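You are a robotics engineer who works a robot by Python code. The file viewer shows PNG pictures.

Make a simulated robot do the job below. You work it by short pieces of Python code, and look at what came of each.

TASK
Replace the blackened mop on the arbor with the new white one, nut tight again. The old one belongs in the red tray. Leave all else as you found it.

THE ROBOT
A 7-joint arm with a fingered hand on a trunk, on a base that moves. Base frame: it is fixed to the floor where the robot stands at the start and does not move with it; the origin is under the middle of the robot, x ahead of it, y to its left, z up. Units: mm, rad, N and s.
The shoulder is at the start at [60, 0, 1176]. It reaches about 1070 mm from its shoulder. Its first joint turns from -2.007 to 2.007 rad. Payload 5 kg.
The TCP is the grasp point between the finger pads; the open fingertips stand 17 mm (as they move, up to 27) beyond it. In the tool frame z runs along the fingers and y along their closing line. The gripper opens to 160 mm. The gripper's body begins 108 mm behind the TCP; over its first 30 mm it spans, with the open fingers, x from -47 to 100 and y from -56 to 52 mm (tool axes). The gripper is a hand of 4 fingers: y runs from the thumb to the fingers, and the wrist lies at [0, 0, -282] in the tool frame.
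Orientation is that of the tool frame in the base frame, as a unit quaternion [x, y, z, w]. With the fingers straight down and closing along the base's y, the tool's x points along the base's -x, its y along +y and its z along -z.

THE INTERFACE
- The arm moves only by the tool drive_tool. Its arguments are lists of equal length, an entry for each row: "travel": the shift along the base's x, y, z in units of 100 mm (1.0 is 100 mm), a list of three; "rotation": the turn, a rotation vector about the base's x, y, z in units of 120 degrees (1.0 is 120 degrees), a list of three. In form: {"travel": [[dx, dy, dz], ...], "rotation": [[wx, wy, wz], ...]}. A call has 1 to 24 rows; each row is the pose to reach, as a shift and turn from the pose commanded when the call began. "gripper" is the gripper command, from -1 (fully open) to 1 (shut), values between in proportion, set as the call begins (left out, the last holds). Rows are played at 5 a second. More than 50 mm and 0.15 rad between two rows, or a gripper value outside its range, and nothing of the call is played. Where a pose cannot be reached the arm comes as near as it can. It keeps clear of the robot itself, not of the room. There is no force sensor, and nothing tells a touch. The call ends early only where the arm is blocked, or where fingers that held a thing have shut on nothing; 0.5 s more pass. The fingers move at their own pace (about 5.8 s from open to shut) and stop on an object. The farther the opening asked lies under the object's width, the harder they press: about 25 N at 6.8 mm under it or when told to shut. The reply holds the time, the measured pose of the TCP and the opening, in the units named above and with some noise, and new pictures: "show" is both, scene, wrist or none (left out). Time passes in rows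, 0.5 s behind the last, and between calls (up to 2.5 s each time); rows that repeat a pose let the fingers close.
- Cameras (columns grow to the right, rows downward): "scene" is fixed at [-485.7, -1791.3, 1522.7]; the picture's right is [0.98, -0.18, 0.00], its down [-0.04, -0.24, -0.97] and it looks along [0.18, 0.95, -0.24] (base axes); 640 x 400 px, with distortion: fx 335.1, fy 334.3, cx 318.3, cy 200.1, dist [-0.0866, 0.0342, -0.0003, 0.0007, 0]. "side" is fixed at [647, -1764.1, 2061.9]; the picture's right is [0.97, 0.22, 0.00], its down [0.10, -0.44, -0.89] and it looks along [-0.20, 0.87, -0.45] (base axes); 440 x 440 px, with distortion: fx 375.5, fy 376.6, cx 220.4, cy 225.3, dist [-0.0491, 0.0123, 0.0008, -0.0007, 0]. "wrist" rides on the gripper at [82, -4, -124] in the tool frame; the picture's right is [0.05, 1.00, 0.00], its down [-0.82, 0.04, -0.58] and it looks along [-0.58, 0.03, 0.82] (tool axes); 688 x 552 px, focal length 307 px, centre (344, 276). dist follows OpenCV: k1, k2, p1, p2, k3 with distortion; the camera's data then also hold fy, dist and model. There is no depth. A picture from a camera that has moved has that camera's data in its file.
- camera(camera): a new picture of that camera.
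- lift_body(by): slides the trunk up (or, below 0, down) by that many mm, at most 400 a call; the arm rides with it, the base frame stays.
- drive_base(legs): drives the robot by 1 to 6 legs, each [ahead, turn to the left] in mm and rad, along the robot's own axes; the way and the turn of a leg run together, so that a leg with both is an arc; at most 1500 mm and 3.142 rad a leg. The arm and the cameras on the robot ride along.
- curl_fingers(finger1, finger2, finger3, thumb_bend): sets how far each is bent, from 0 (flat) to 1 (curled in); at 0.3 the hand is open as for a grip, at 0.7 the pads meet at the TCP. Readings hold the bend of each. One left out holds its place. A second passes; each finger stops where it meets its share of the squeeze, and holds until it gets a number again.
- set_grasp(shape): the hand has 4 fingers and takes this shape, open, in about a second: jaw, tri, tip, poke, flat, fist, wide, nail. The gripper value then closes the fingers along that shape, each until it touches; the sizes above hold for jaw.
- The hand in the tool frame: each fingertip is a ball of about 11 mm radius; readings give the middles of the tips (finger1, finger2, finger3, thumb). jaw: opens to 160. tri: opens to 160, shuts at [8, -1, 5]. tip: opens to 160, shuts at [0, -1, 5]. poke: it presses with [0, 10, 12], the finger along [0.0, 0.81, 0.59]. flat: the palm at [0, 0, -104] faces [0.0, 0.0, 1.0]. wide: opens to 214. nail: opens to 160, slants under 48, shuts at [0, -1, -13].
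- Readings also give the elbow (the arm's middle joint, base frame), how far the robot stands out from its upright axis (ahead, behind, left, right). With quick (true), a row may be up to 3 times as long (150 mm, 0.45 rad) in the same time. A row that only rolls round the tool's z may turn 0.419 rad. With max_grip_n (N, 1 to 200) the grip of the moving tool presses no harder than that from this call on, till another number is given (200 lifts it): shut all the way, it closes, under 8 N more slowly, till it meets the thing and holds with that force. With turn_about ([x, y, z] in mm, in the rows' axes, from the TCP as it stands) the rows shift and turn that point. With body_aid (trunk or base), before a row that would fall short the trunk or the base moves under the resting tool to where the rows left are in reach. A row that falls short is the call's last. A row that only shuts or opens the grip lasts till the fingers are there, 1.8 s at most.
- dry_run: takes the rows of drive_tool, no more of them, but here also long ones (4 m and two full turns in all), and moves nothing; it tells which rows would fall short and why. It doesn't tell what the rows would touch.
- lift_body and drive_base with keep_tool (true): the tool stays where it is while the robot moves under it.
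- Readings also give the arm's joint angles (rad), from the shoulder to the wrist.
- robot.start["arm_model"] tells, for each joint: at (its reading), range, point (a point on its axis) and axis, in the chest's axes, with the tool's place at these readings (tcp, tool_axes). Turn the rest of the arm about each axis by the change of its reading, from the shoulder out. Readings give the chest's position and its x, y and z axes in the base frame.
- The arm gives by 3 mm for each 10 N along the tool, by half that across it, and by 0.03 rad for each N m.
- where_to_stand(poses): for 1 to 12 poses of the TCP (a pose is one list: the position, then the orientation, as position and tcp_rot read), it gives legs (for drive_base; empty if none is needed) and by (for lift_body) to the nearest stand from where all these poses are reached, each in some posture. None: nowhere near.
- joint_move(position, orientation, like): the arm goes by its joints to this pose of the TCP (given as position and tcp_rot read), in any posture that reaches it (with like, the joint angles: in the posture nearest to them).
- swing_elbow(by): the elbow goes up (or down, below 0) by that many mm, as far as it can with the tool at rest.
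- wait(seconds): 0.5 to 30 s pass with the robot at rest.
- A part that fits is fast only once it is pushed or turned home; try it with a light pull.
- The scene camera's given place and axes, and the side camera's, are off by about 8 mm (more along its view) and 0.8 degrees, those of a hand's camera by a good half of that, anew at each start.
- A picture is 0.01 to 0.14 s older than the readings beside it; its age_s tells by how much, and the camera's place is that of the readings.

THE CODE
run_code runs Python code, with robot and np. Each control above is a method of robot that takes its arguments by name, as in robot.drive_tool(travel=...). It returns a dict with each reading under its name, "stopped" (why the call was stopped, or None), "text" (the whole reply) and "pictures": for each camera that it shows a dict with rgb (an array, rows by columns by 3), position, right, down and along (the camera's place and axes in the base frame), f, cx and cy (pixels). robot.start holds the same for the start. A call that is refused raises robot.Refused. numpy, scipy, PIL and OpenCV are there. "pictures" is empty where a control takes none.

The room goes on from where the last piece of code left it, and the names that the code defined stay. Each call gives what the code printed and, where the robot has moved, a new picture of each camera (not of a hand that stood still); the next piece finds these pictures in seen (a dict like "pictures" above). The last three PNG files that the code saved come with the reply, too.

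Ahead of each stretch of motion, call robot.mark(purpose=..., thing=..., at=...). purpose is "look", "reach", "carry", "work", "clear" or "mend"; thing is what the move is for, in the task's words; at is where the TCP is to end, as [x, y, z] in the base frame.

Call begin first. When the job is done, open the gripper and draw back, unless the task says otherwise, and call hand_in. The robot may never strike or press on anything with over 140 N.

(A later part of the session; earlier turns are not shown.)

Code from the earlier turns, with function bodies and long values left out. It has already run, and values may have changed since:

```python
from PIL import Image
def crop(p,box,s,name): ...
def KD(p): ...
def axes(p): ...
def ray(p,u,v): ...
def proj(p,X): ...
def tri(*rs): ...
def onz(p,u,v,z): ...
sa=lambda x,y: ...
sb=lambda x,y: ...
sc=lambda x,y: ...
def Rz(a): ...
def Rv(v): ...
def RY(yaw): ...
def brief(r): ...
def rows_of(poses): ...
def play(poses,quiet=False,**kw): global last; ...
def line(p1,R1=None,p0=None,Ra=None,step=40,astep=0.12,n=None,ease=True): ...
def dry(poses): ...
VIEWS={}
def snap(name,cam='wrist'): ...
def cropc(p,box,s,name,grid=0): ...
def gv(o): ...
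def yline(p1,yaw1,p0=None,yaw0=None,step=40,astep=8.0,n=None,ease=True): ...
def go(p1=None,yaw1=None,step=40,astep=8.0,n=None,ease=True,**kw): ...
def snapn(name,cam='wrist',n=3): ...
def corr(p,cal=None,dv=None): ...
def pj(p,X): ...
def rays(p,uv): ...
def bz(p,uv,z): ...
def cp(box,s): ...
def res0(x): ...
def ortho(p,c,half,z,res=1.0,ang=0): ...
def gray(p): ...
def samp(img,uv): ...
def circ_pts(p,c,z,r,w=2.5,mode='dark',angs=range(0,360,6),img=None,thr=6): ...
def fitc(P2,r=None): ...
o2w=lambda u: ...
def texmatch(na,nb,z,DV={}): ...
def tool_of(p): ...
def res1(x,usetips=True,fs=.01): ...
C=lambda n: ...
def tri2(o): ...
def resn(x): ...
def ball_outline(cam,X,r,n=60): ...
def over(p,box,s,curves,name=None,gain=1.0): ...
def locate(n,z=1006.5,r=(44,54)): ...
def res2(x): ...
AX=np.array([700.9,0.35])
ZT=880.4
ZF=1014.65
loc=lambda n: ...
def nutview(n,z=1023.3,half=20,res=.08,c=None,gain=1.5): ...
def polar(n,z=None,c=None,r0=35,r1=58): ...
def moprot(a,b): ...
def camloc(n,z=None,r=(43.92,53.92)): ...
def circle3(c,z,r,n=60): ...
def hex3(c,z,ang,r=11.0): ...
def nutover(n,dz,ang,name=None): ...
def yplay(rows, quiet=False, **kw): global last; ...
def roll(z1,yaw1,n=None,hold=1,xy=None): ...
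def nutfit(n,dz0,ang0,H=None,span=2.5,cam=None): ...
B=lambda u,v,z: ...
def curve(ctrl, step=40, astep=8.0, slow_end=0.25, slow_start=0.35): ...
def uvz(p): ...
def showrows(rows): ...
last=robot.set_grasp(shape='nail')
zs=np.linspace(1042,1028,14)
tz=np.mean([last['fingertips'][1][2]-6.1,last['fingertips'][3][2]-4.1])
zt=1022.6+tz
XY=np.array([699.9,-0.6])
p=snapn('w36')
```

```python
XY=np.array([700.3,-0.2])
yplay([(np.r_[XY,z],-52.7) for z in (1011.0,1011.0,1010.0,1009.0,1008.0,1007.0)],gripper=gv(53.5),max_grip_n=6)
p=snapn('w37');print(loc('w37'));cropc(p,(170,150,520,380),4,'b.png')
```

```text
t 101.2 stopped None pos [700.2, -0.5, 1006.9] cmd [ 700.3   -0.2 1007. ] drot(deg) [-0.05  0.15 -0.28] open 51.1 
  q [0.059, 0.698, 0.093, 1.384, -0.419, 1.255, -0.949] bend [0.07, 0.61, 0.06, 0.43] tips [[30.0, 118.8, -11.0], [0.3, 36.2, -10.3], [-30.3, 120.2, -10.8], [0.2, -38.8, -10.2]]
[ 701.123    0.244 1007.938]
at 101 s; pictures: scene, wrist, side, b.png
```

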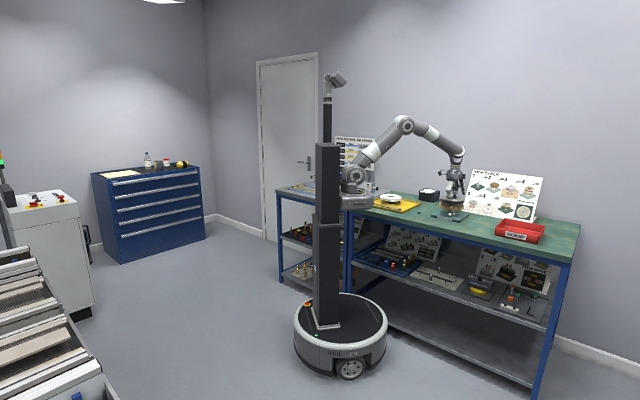

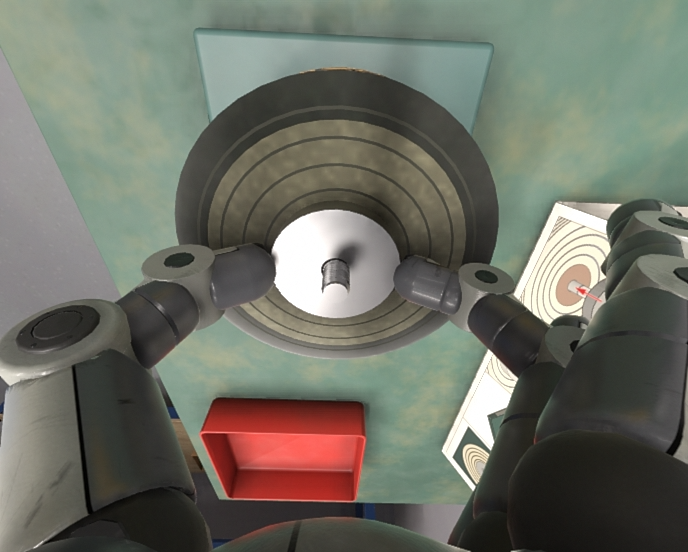

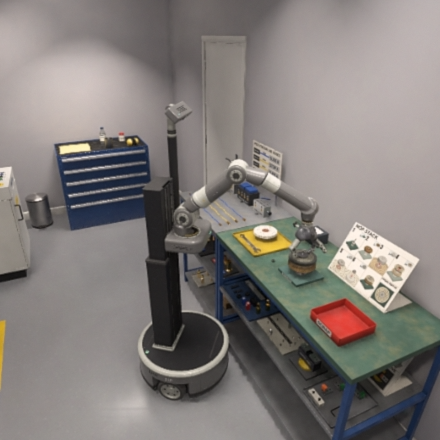

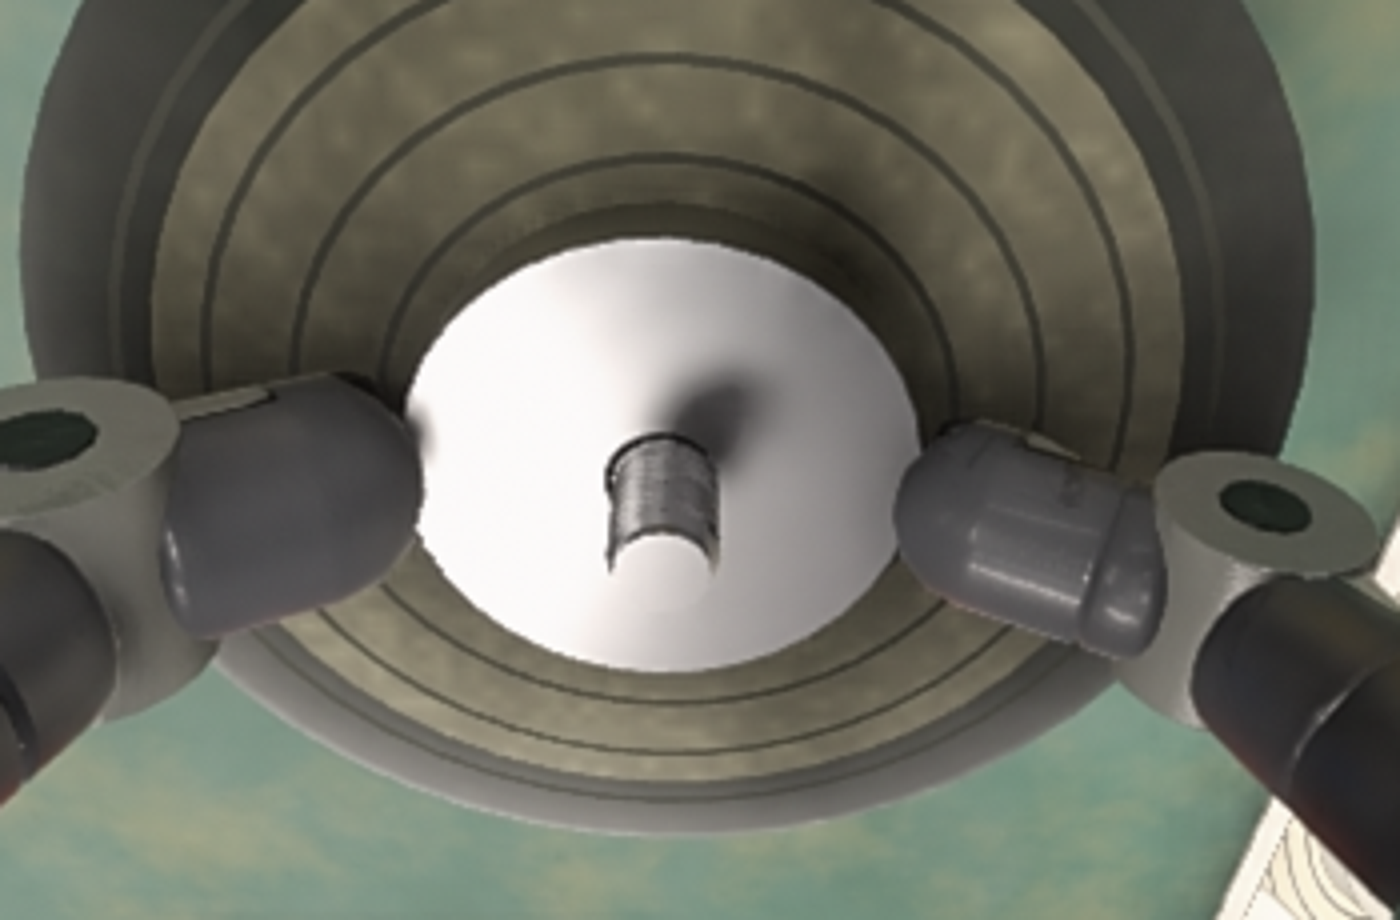

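```python
yplay([(np.r_[XY,z],-52.7) for z in (1005.3,1003.8)])
p=snapn('w38');print(loc('w38'));cropc(p,(170,150,520,380),4,'a.png')
yplay([(np.r_[XY,z],-52.7) for z in (1003.0,1002.6,1002.6)],gripper=1.0,max_grip_n=5)
p=snapn('w39');print(loc('w39'));cropc(p,(170,150,520,380),4,'b.png')
```

```text
t 101.9 stopped None pos [699.9, 0.0, 1005.3] cmd [ 700.3   -0.2 1003.8] drot(deg) [ 0.1  -0.05 -0.28] open 50.1 
  q [0.061, 0.7, 0.094, 1.389, -0.414, 1.243, -0.946] bend [0.07, 0.61, 0.06, 0.42] tips [[30.0, 118.8, -11.0], [0.3, 36.2, -10.3], [-30.3, 120.2, -10.8], [-0.1, -38.5, -13.3]]
[ 700.856    0.125 1005.253]
t 103.0 stopped None pos [700.7, -0.9, 1004.3] cmd [ 700.3   -0.2 1002.6] drot(deg) [ 0.05  0.1  -0.28] open 49.7 
  q [0.061, 0.702, 0.094, 1.388, -0.415, 1.243, -0.946] bend [0.18, 0.61, 0.18, 0.44] tips [[30.7, 106.1, -2.1], [0.2, 35.6, -10.0], [-30.1, 104.7, -0.4], [-0.1, -38.5, -13.3]]
[ 700.94     0.135 1004.442]
at 103 s; pictures: scene, wrist, side, a.png, b.png
```

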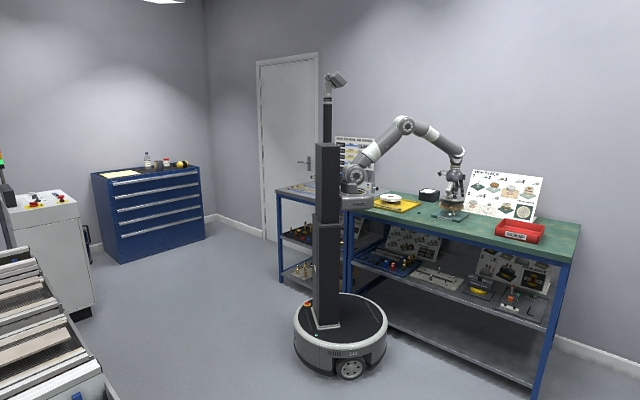

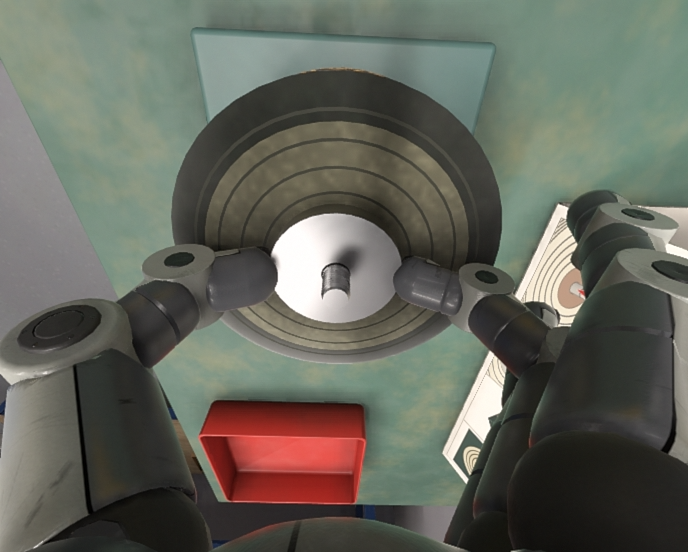

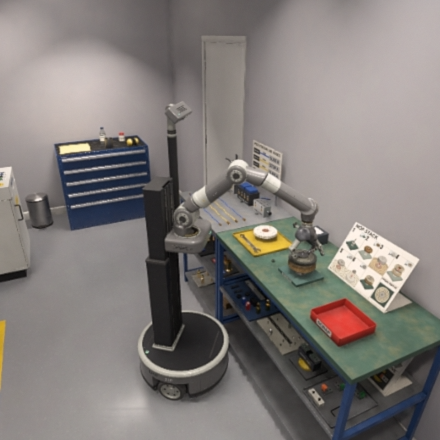

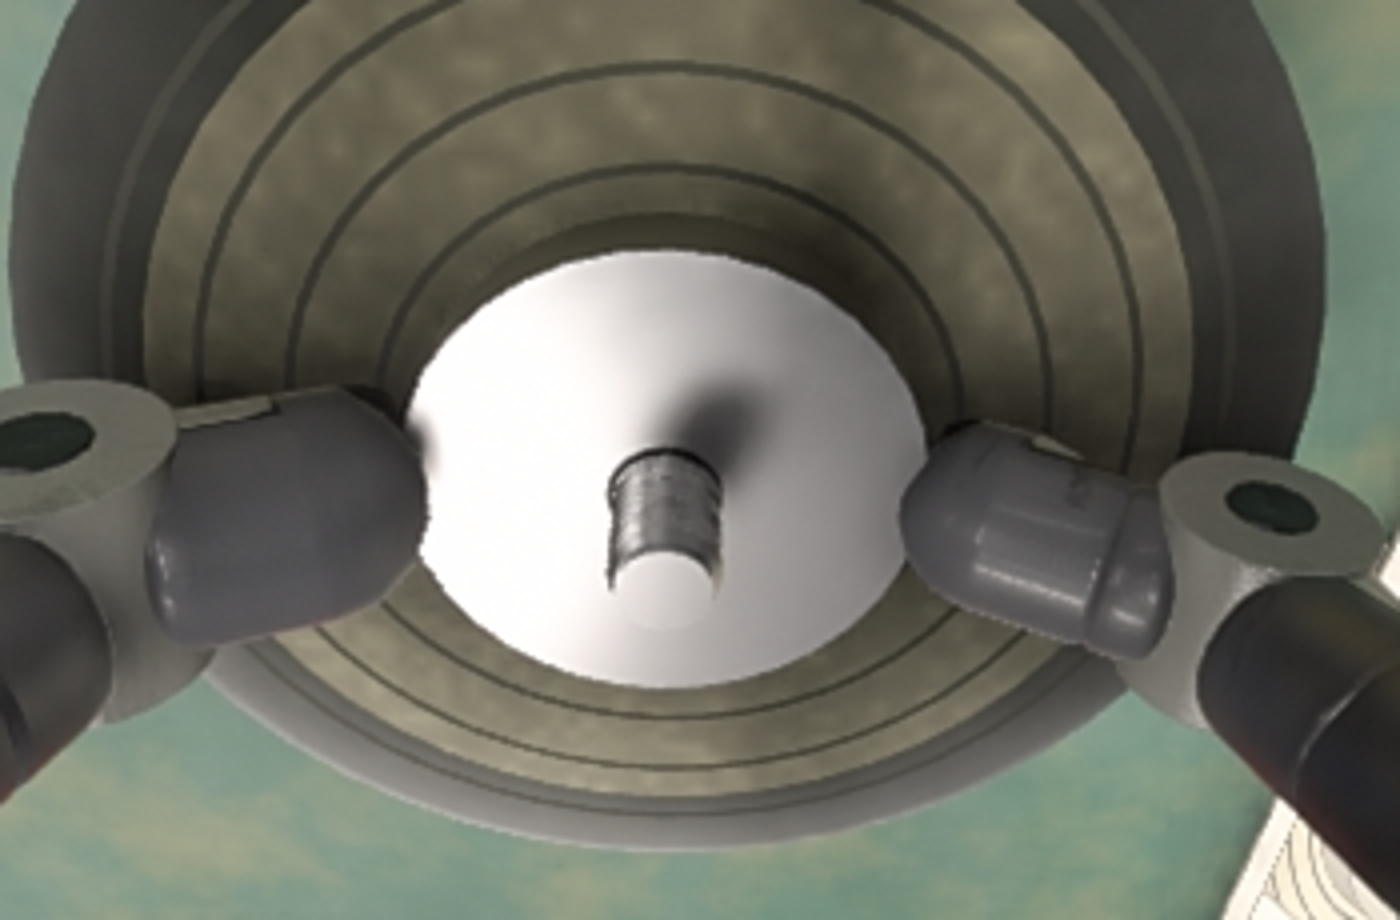

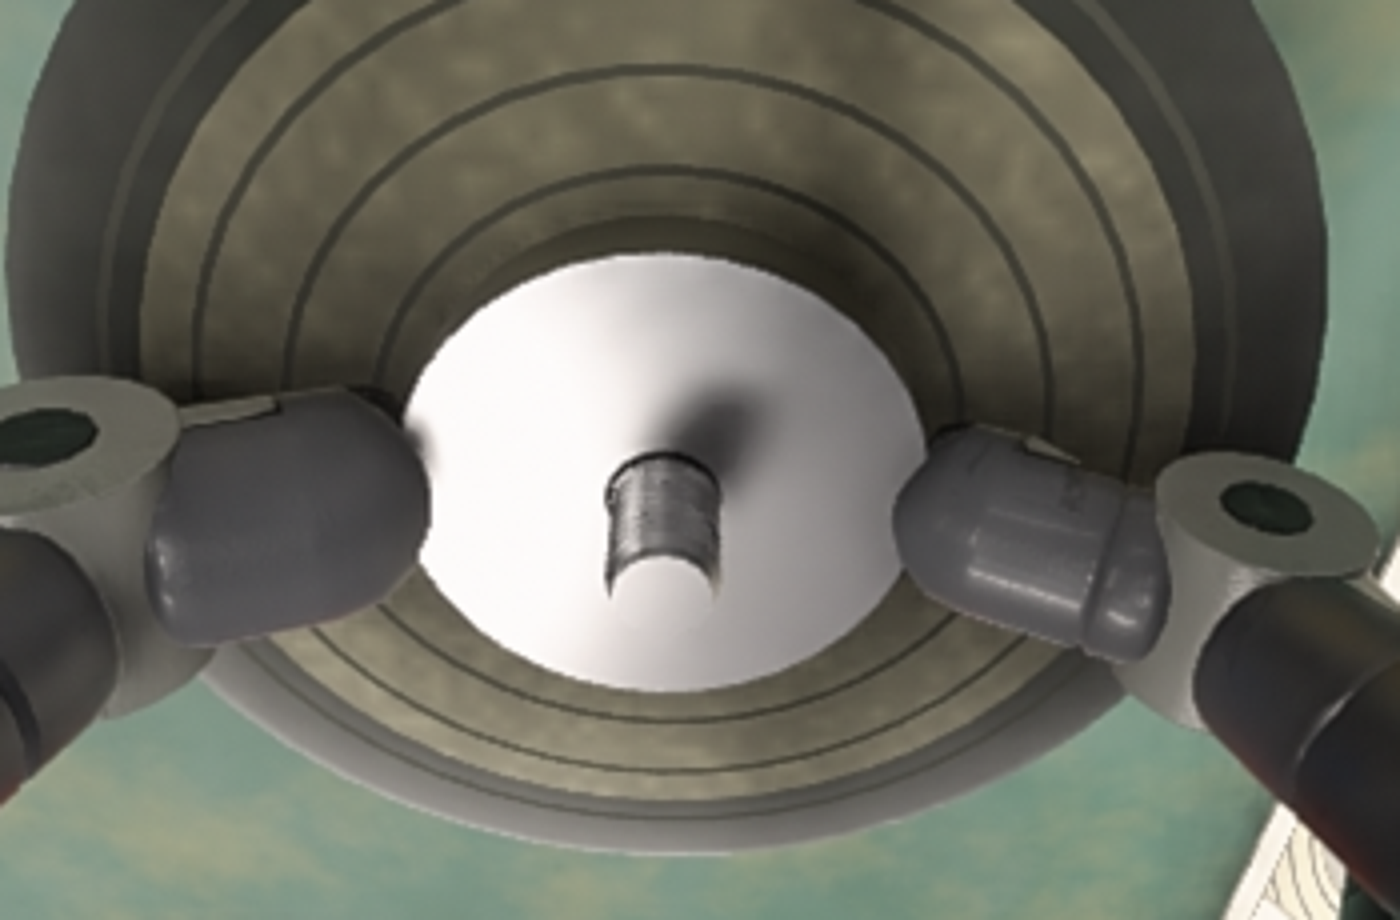

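```python
robot.mark(purpose='carry',thing='flange washer',at=B(55,180,ZT).round(1).tolist())
yplay([(np.r_[XY,z],-52.7) for z in (1004.5,1007,1010,1013)])
p=snapn('w40');print(loc('w40'));cropc(p,(170,150,520,380),4,'b.png')
```

```text
t 104.3 stopped None pos [700.6, 0.3, 1011.9] cmd [ 700.3   -0.2 1013. ] drot(deg) [ 0.05  0.1  -0.28] open 46.8 
  q [0.061, 0.691, 0.094, 1.381, -0.421, 1.265, -0.955] bend [0.22, 0.62, 0.23, 0.46] tips [[30.6, 100.0, 2.1], [0.0, 32.2, -11.4], [-30.4, 100.5, 2.4], [0.2, -35.7, -13.6]]
[ 700.855    0.533 1012.657]
at 104 s; pictures: scene, wrist, side, b.png
```

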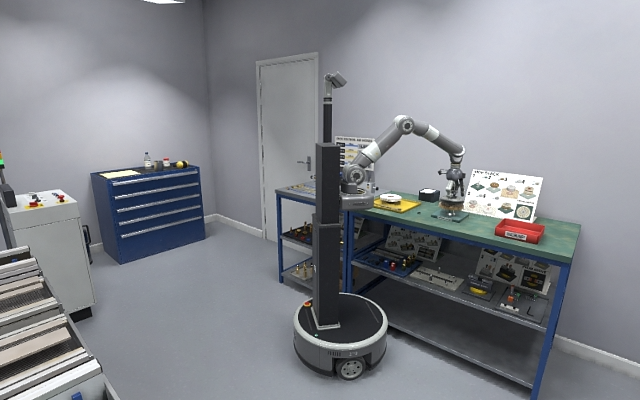

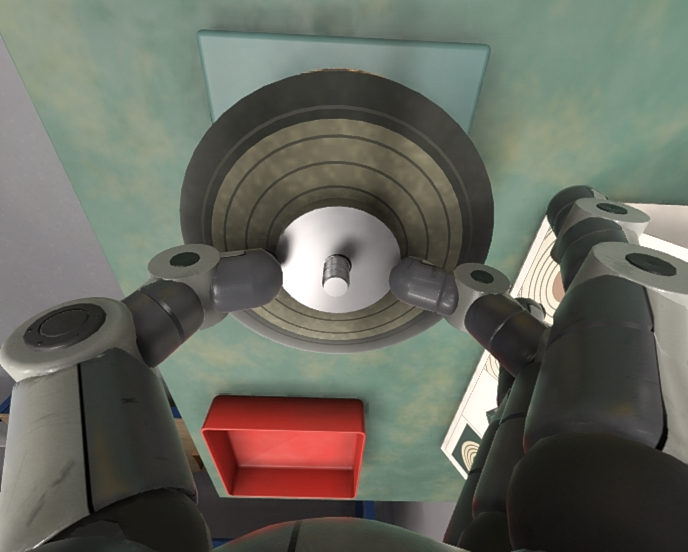

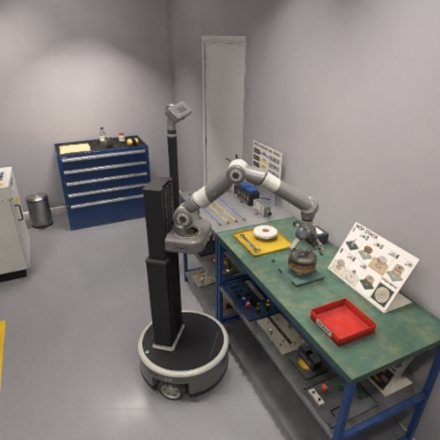

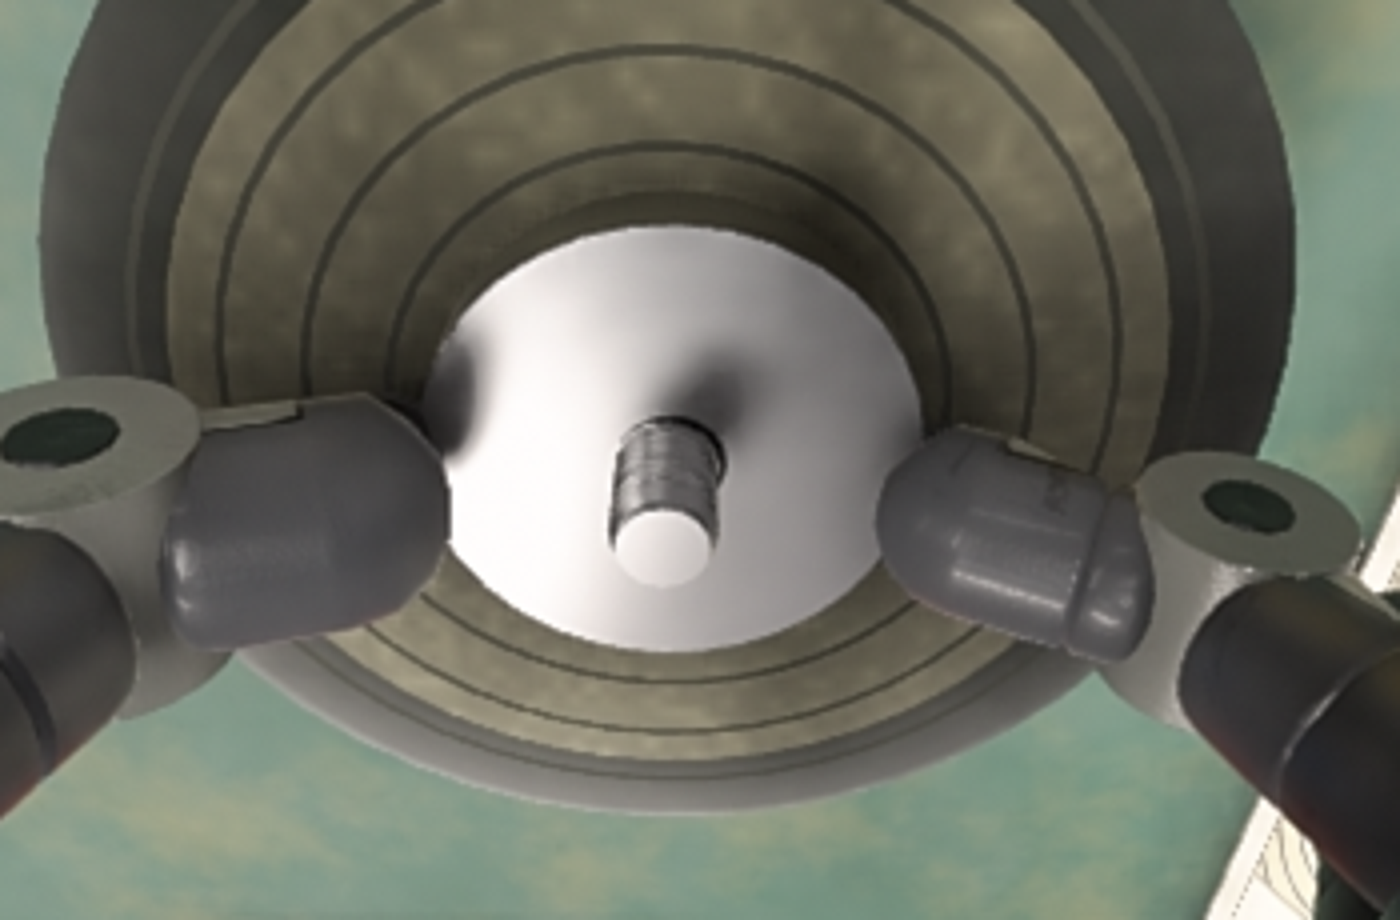

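```python
def flange_pose(n,cam=None,z0=None,c0=None,show=False):
    p=camloc(n) if cam is None else cam;im=p['rgb'].astype(float)[...,2];z=ZF if z0 is None else z0;c=AX if c0 is None else c0
    for w in (4,2):
        uv=circ_pts(p,c,z,29.1,w=w,mode='down',img=im,angs=range(0,360,3),thr=30)
        g=p['rgb'].astype(float);P=bz(p,uv,z);out=pj(p,np.r_[c,z]+(P-np.r_[c,z])*1.08).round().astype(int)
        k=(g[out[:,1],out[:,0],0]-g[out[:,1],out[:,0],2])>7;uv=uv[k]
        x,f=fitc(bz(p,uv,z));k=29.09/x[2];X=p['position']+(np.r_[x[:2],z]-p['position'])*k;c=X[:2];z=X[2]
    # height if it is on the axis
    d=X-p['position'];h=d[:2]/np.linalg.norm(d[:2]);t=((AX-p['position'][:2])@h)/(d[:2]@h)
    return uvz(X).round(2),round(p['position'][2]+t*d[2],2),len(uv),f[abs(f)<.5].std().round(2)
snapn('w41')
for n in ['w23','w26','w27','w29','w30','w32','w33','w35','w36','w37','w39','w40','w41']: print(n,flange_pose(n))
a=[over(VIEWS[n],(240,190,440,330),3.4,[],gain=1.0) for n in ('w36','w39','w40','w41')]
a=[(255*(x/255.)**.6).astype(np.uint8) for x in a]
Image.fromarray(np.vstack([np.hstack(a[:2]),np.hstack(a[2:])])).save('a.png')
a=[over(VIEWS['w41'],b,10,[]) for b in ((225,230,295,310),(380,230,450,310))]
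Image.fromarray((255*(np.hstack(a)/255.)**.5).astype(np.uint8)).save('b.png')
a=over(VIEWS['w41'],(520,170,660,290),8,[])
Image.fromarray((255*(a/255.)**.6).astype(np.uint8)).save('c.png')
```

```text
w23 (array([   0.01,    0.09, 1014.7 ]), np.float64(1014.5), 120, np.float64(0.09))
w26 (array([  -0.08,   -0.18, 1014.29]), np.float64(1014.64), 65, np.float64(0.12))
w27 (array([  -0.09,    0.06, 1014.64]), np.float64(1014.54), 107, np.float64(0.08))
w29 (array([   0.54,   -0.16, 1014.39]), np.float64(1014.68), 63, np.float64(0.1))
w30 (array([   0.48,    0.08, 1014.61]), np.float64(1014.48), 67, np.float64(0.13))
w32 (array([  -0.61,    0.1 , 1014.55]), np.float64(1014.42), 75, np.float64(0.15))
w33 (array([  -0.63,    0.18, 1014.7 ]), np.float64(1014.4), 120, np.float64(0.09))
w35 (array([  -0.61,    0.16, 1014.63]), np.float64(1014.41), 106, np.float64(0.08))
w36 (array([  -0.66,    0.15, 1014.58]), np.float64(1014.37), 88, np.float64(0.08))
w37 (array([  -0.59,    0.2 , 1014.6 ]), np.float64(1014.33), 94, np.float64(0.07))
w39 (array([  -0.46,    0.17, 1014.57]), np.float64(1014.33), 91, np.float64(0.07))
w40 (array([   0.39,    0.17, 1014.95]), np.float64(1014.69), 87, np.float64(0.17))
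w41 (array([   0.41,    0.15, 1014.96]), np.float64(1014.73), 87, np.float64(0.17))
at 104 s; pictures: a.png, b.png, c.png
```

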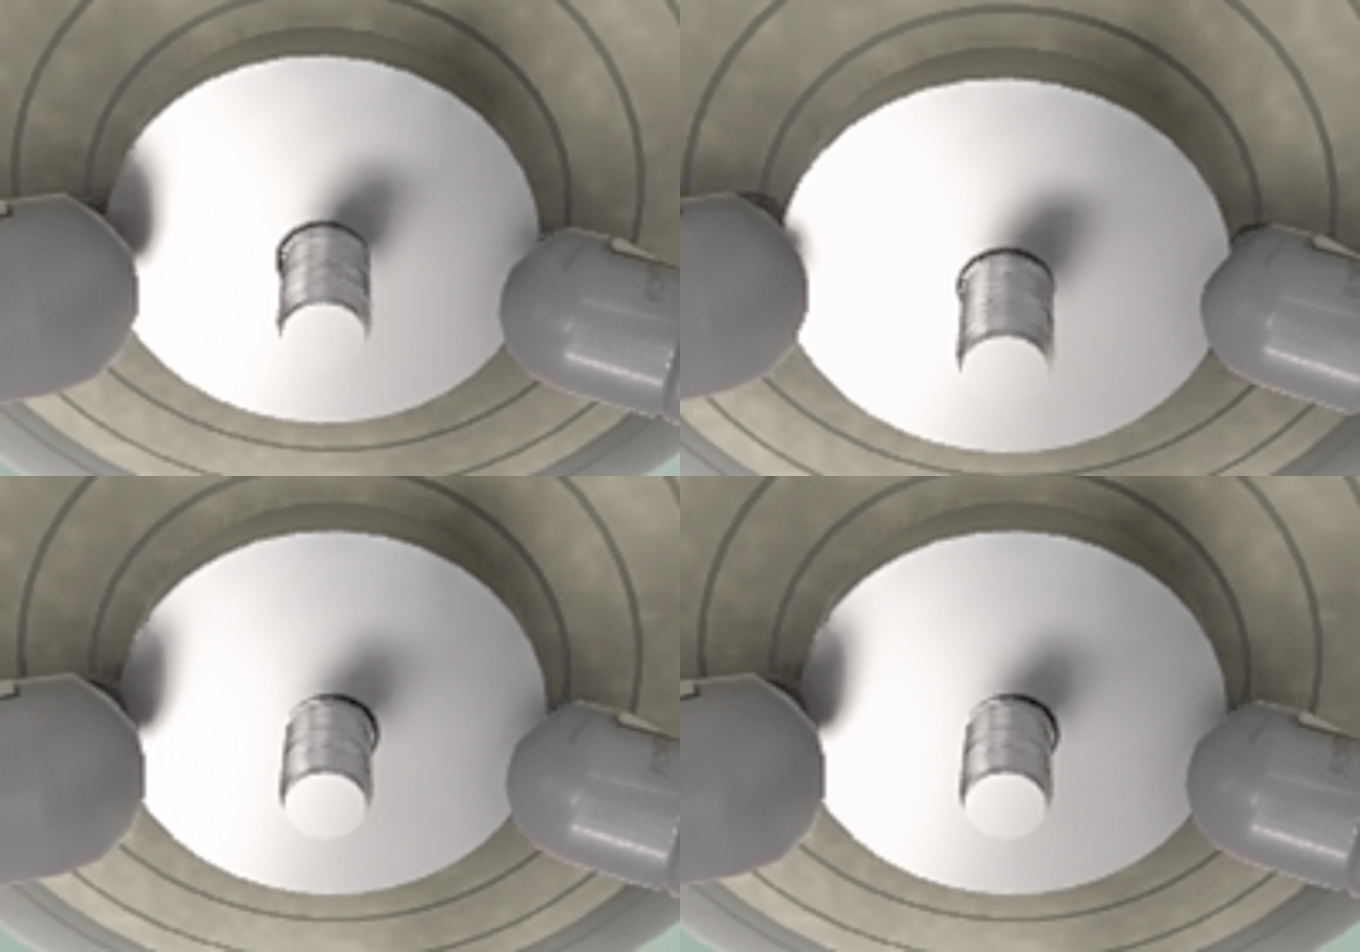

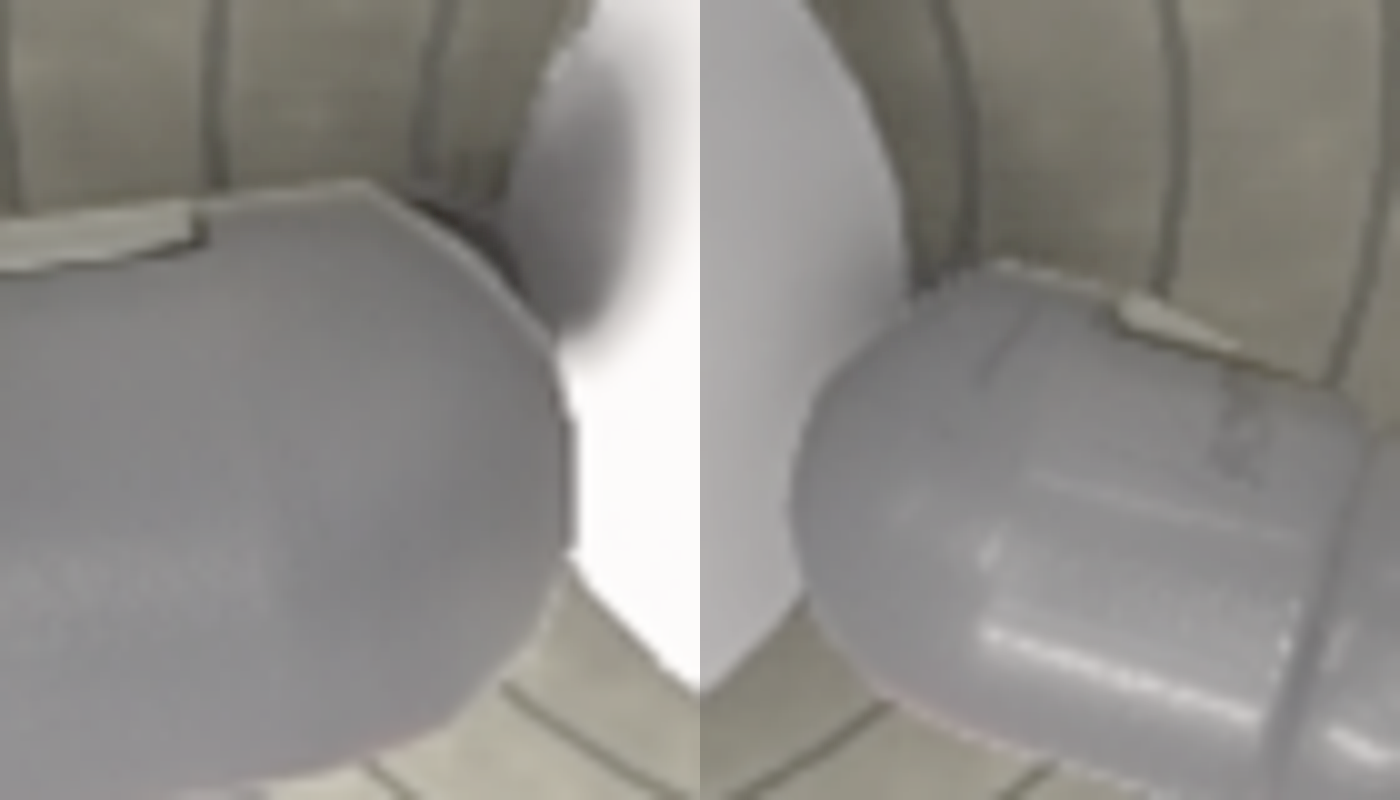

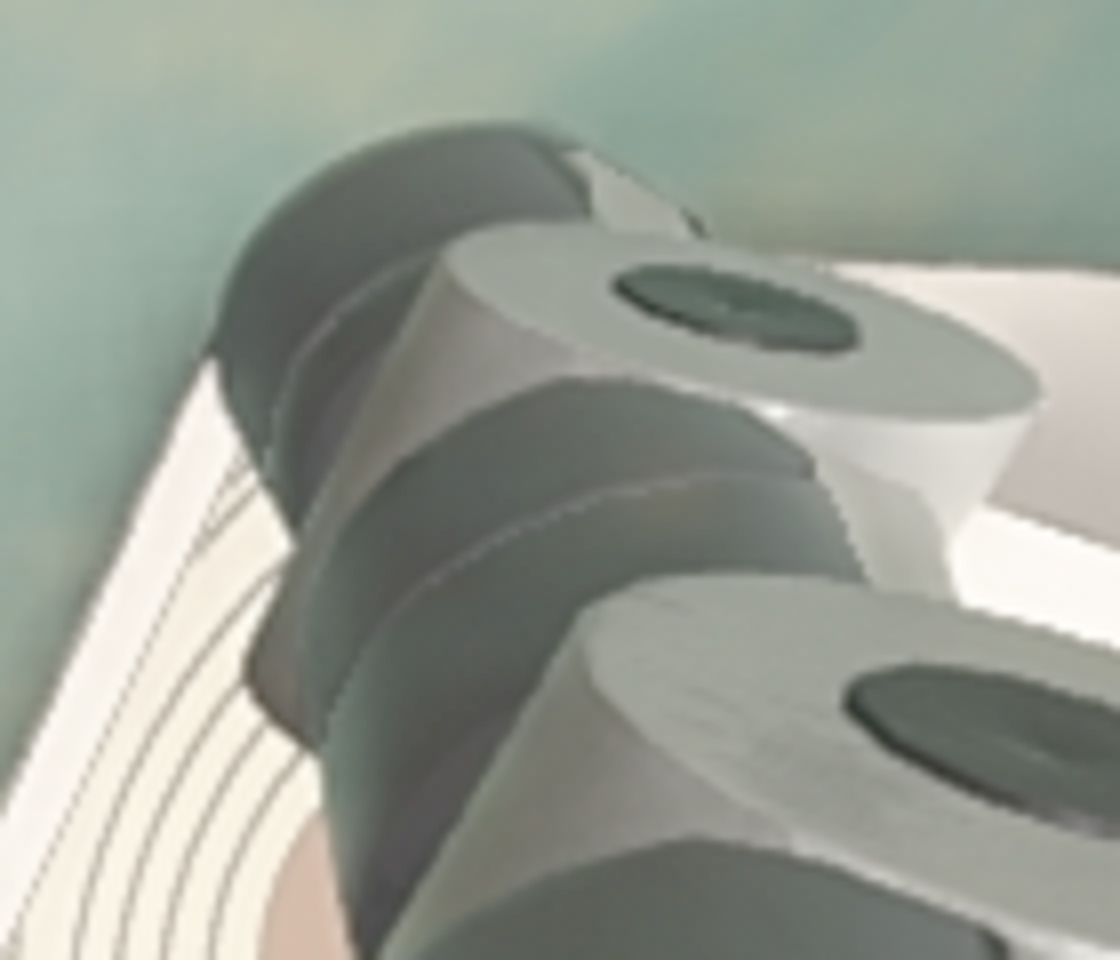

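```python
ns=['w33','w34','w35','w36','w37','w38','w39','w41']
for nm,b in (('a.png',(232,222,292,282)),('b.png',(385,232,445,292))):
    a=[(255*np.clip(over(VIEWS[n],b,6,[])/130.,0,1)**.7).astype(np.uint8) for n in ns]
    Image.fromarray(np.vstack([np.hstack(a[:4]),np.hstack(a[4:])])).save(nm)
sn=snapn('scene2','scene',6);crop(sn,(425,165,485,225),16,'c.png')
```

```text
at 104 s; pictures: a.png, b.png, c.png
```

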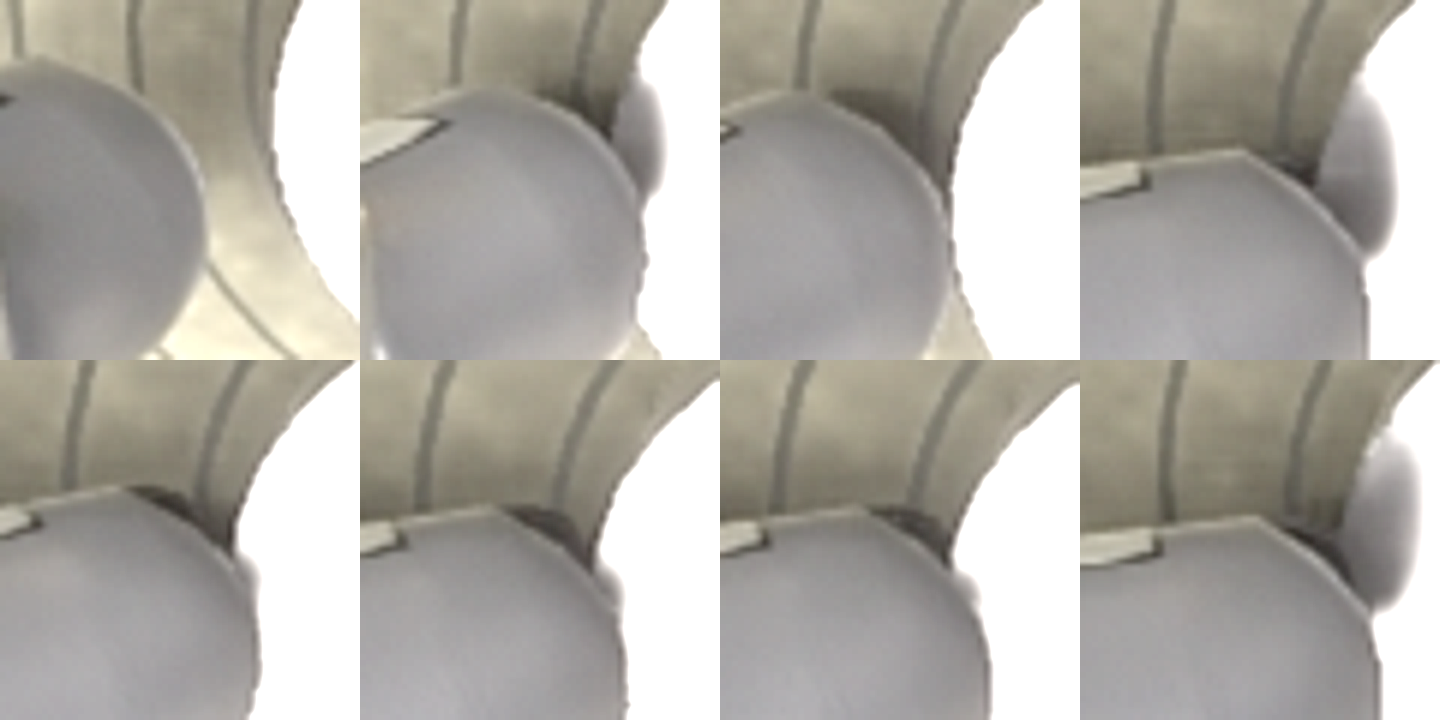

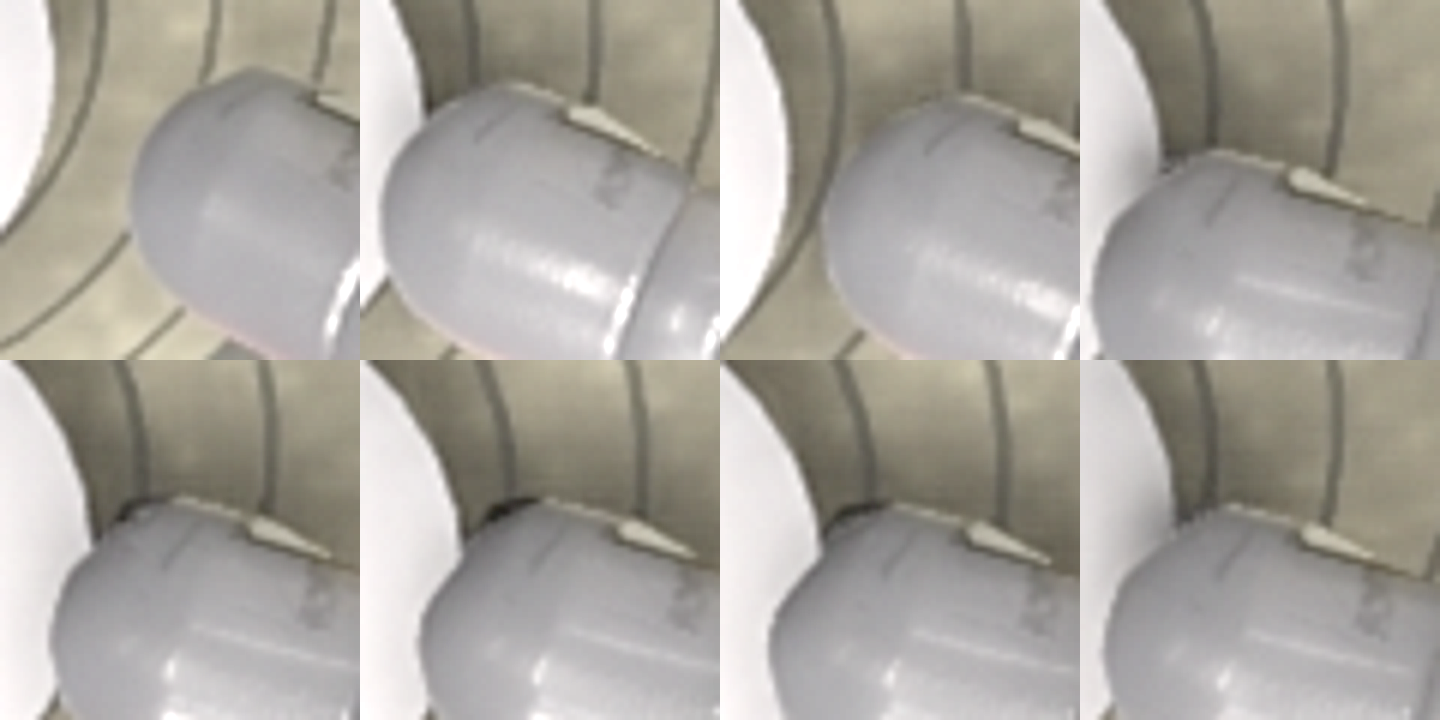

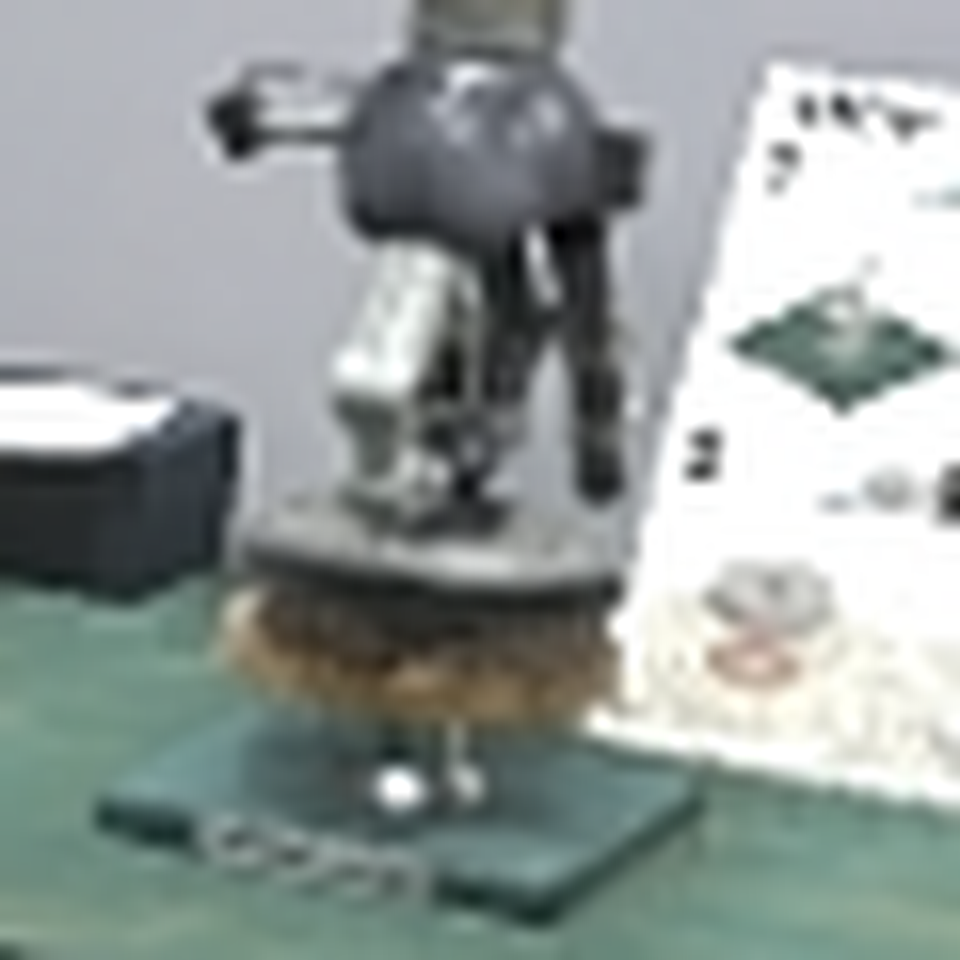

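```python
robot.mark(purpose='mend',thing='flange washer',at=[700.2,-0.2,1016])
XY=np.array([700.1,-0.3])
yplay([(np.r_[XY,z],-52.7) for z in (1011.0,1009.5)],quiet=True)
yplay([(np.r_[XY,z],-52.7) for z in (1009.5,1009.5)],gripper=1.0,max_grip_n=11)
p=snapn('w42');print(loc('w42'),flange_pose('w42'));cropc(p,(170,150,520,380),4,'a.png')
if last['fingertips'][1][1]-last['fingertips'][3][1]>62:
    yplay([(np.r_[XY,z],-52.7) for z in (1011,1012.5,1014)])
    p=snapn('w43');print(loc('w43'),flange_pose('w43'));cropc(p,(170,150,520,380),4,'b.png')
```

```text
t 105.8 stopped None pos [700.5, 0.2, 1011.5] cmd [ 700.1   -0.3 1009.5] drot(deg) [ 0.    0.   -0.28] open 47.1 
  q [0.061, 0.691, 0.094, 1.386, -0.417, 1.255, -0.951] bend [0.26, 0.63, 0.26, 0.46] tips [[30.5, 95.3, 4.1], [0.3, 32.3, -11.2], [-29.7, 95.9, 4.7], [0.2, -35.7, -13.6]]
[ 700.944    0.424 1011.188] (array([   0.36,   -0.07, 1014.53]), np.float64(1014.64), 88, np.float64(0.12))
t 106.7 stopped None pos [700.5, 1.4, 1012.2] cmd [ 700.1   -0.3 1014. ] drot(deg) [ 0.1   0.21 -0.28] open 46.2 
  q [0.059, 0.691, 0.094, 1.381, -0.421, 1.265, -0.955] bend [0.26, 0.63, 0.26, 0.46] tips [[30.5, 95.3, 4.1], [-0.5, 33.0, -11.0], [-30.5, 95.1, 4.0], [0.2, -35.7, -13.6]]
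[ 700.933    0.632 1013.048] (array([   0.45,    0.03, 1015.69]), np.float64(1015.63), 86, np.float64(0.2))
at 107 s; pictures: scene, wrist, side, a.png, b.png
```

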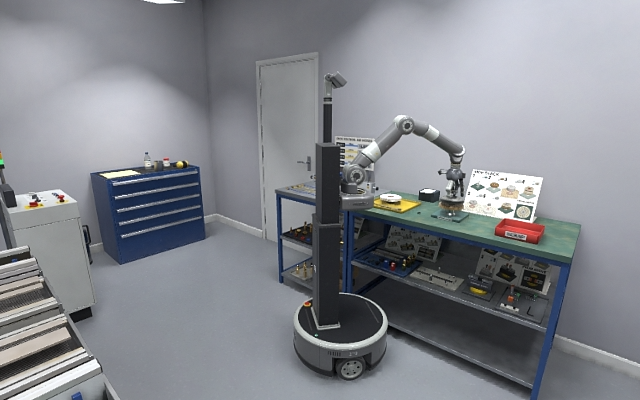

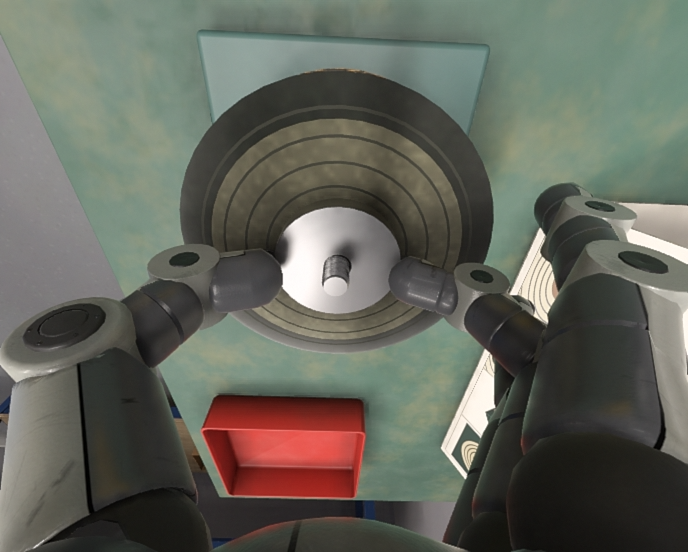

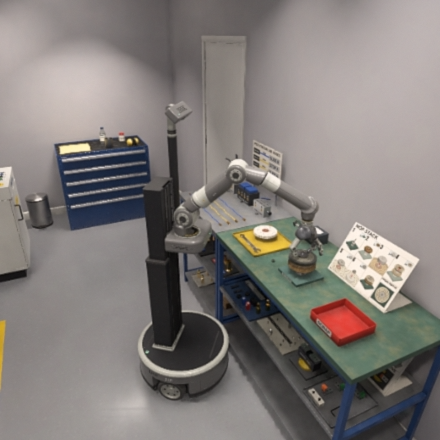

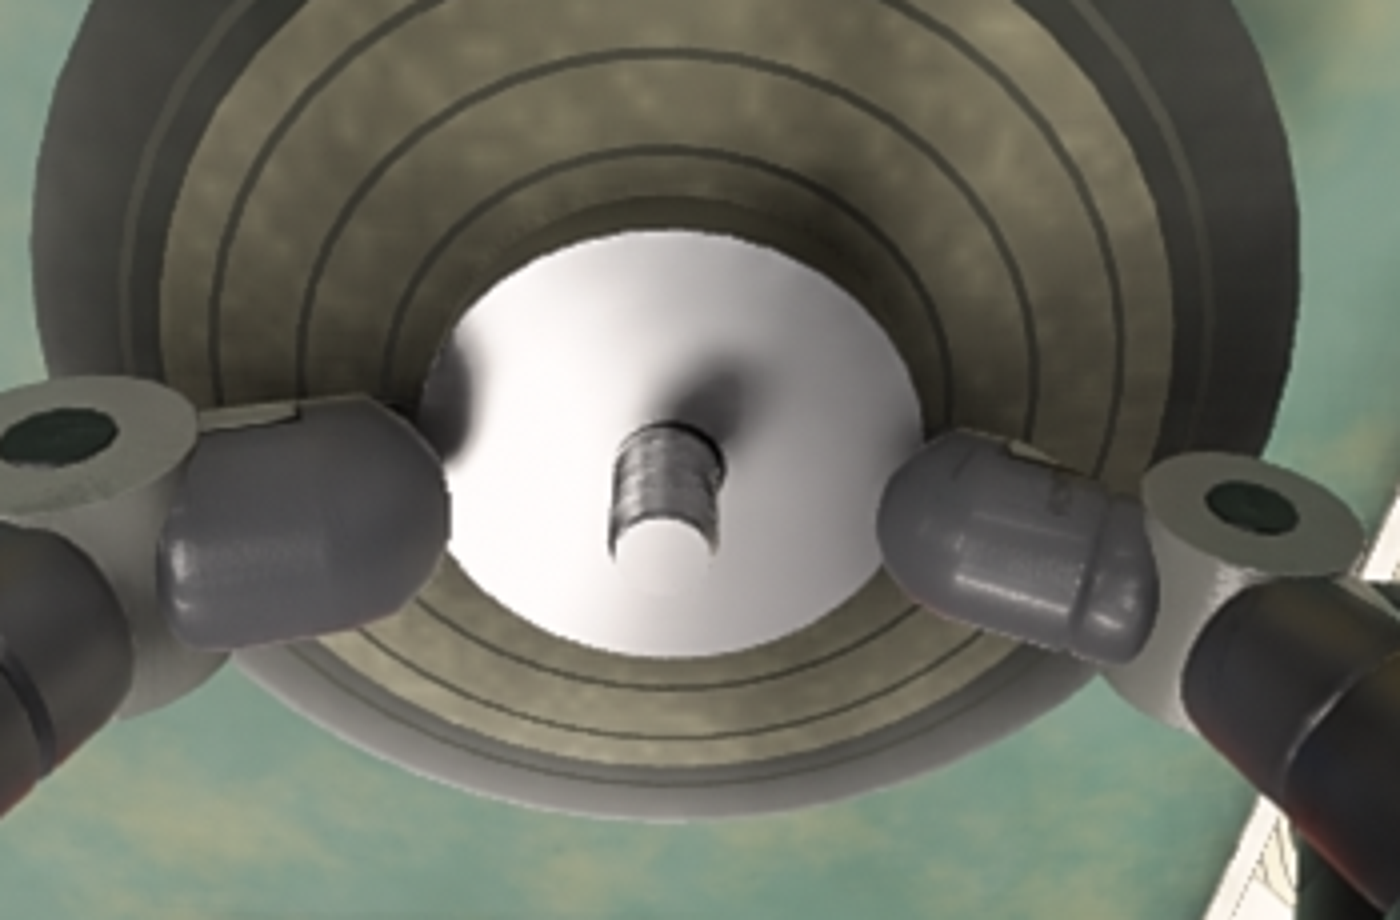

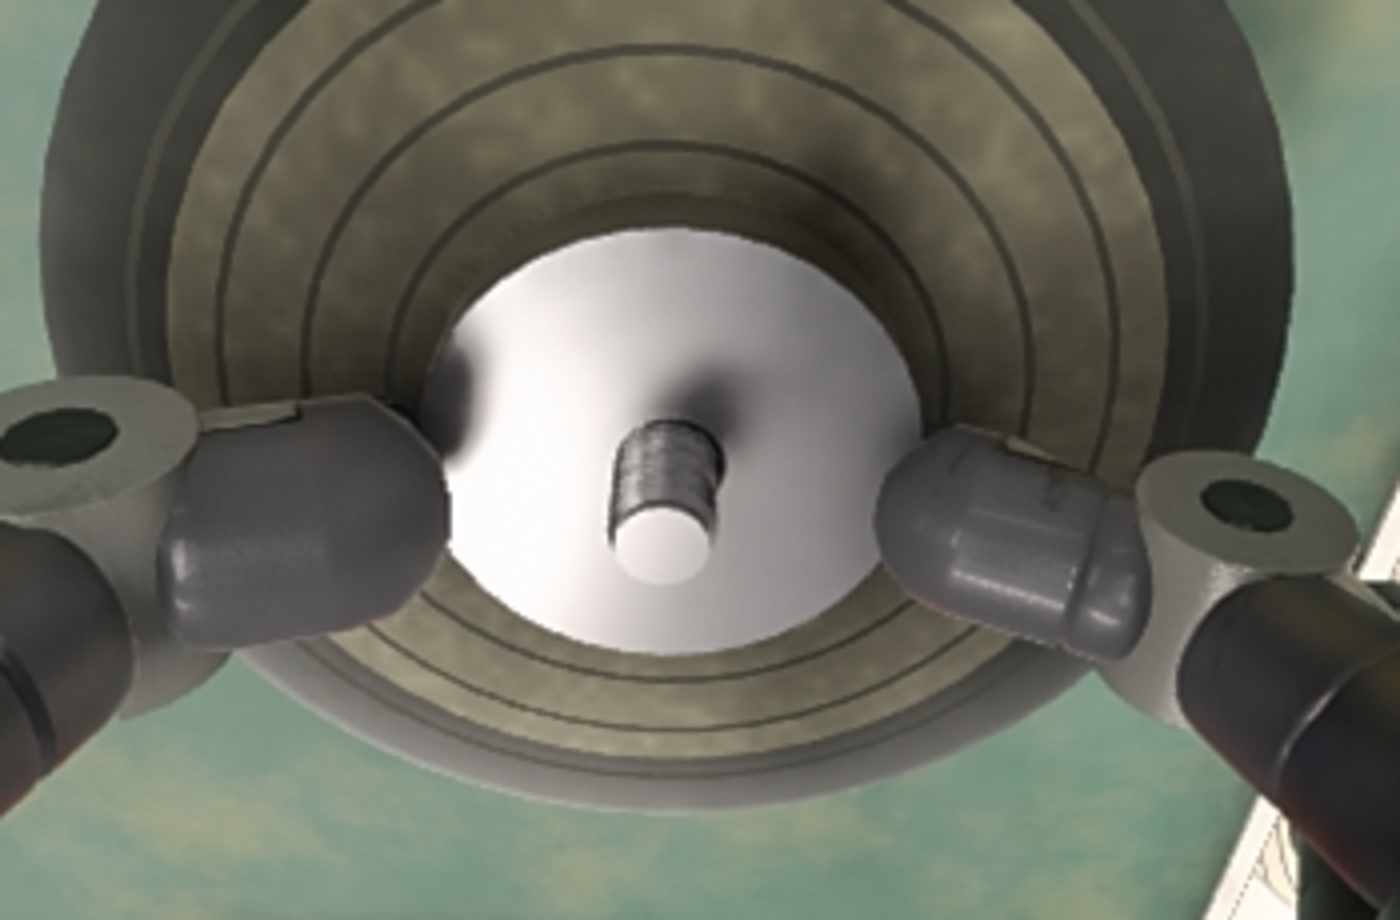

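```python
robot.mark(purpose='carry',thing='flange washer',at=B(55,180,ZT+7).round(1).tolist())
XY=np.array([699.7,-0.65])
yplay([(np.r_[XY,z],-52.7) for z in (1015,1017,1019.5)],gripper=1.0,max_grip_n=14)
p=snapn('w44');print(loc('w44'),flange_pose('w44',z0=1019));cropc(p,(170,150,520,380),4,'b.png')
```

```text
t 107.7 stopped None pos [699.2, -1.1, 1019.5] cmd [ 699.7   -0.6 1019.5] drot(deg) [ 0.05  0.1  -0.28] open 49.5 
  q [0.061, 0.682, 0.093, 1.377, -0.424, 1.279, -0.962] bend [0.27, 0.63, 0.27, 0.47] tips [[29.8, 94.9, 4.2], [-0.5, 33.0, -11.0], [-29.9, 93.5, 4.4], [0.5, -34.4, -14.0]]
[ 700.615   -0.198 1020.126] (array([  -0.22,   -0.37, 1022.7 ]), np.float64(1023.25), 89, np.float64(0.14))
at 108 s; pictures: scene, wrist, side, b.png
```

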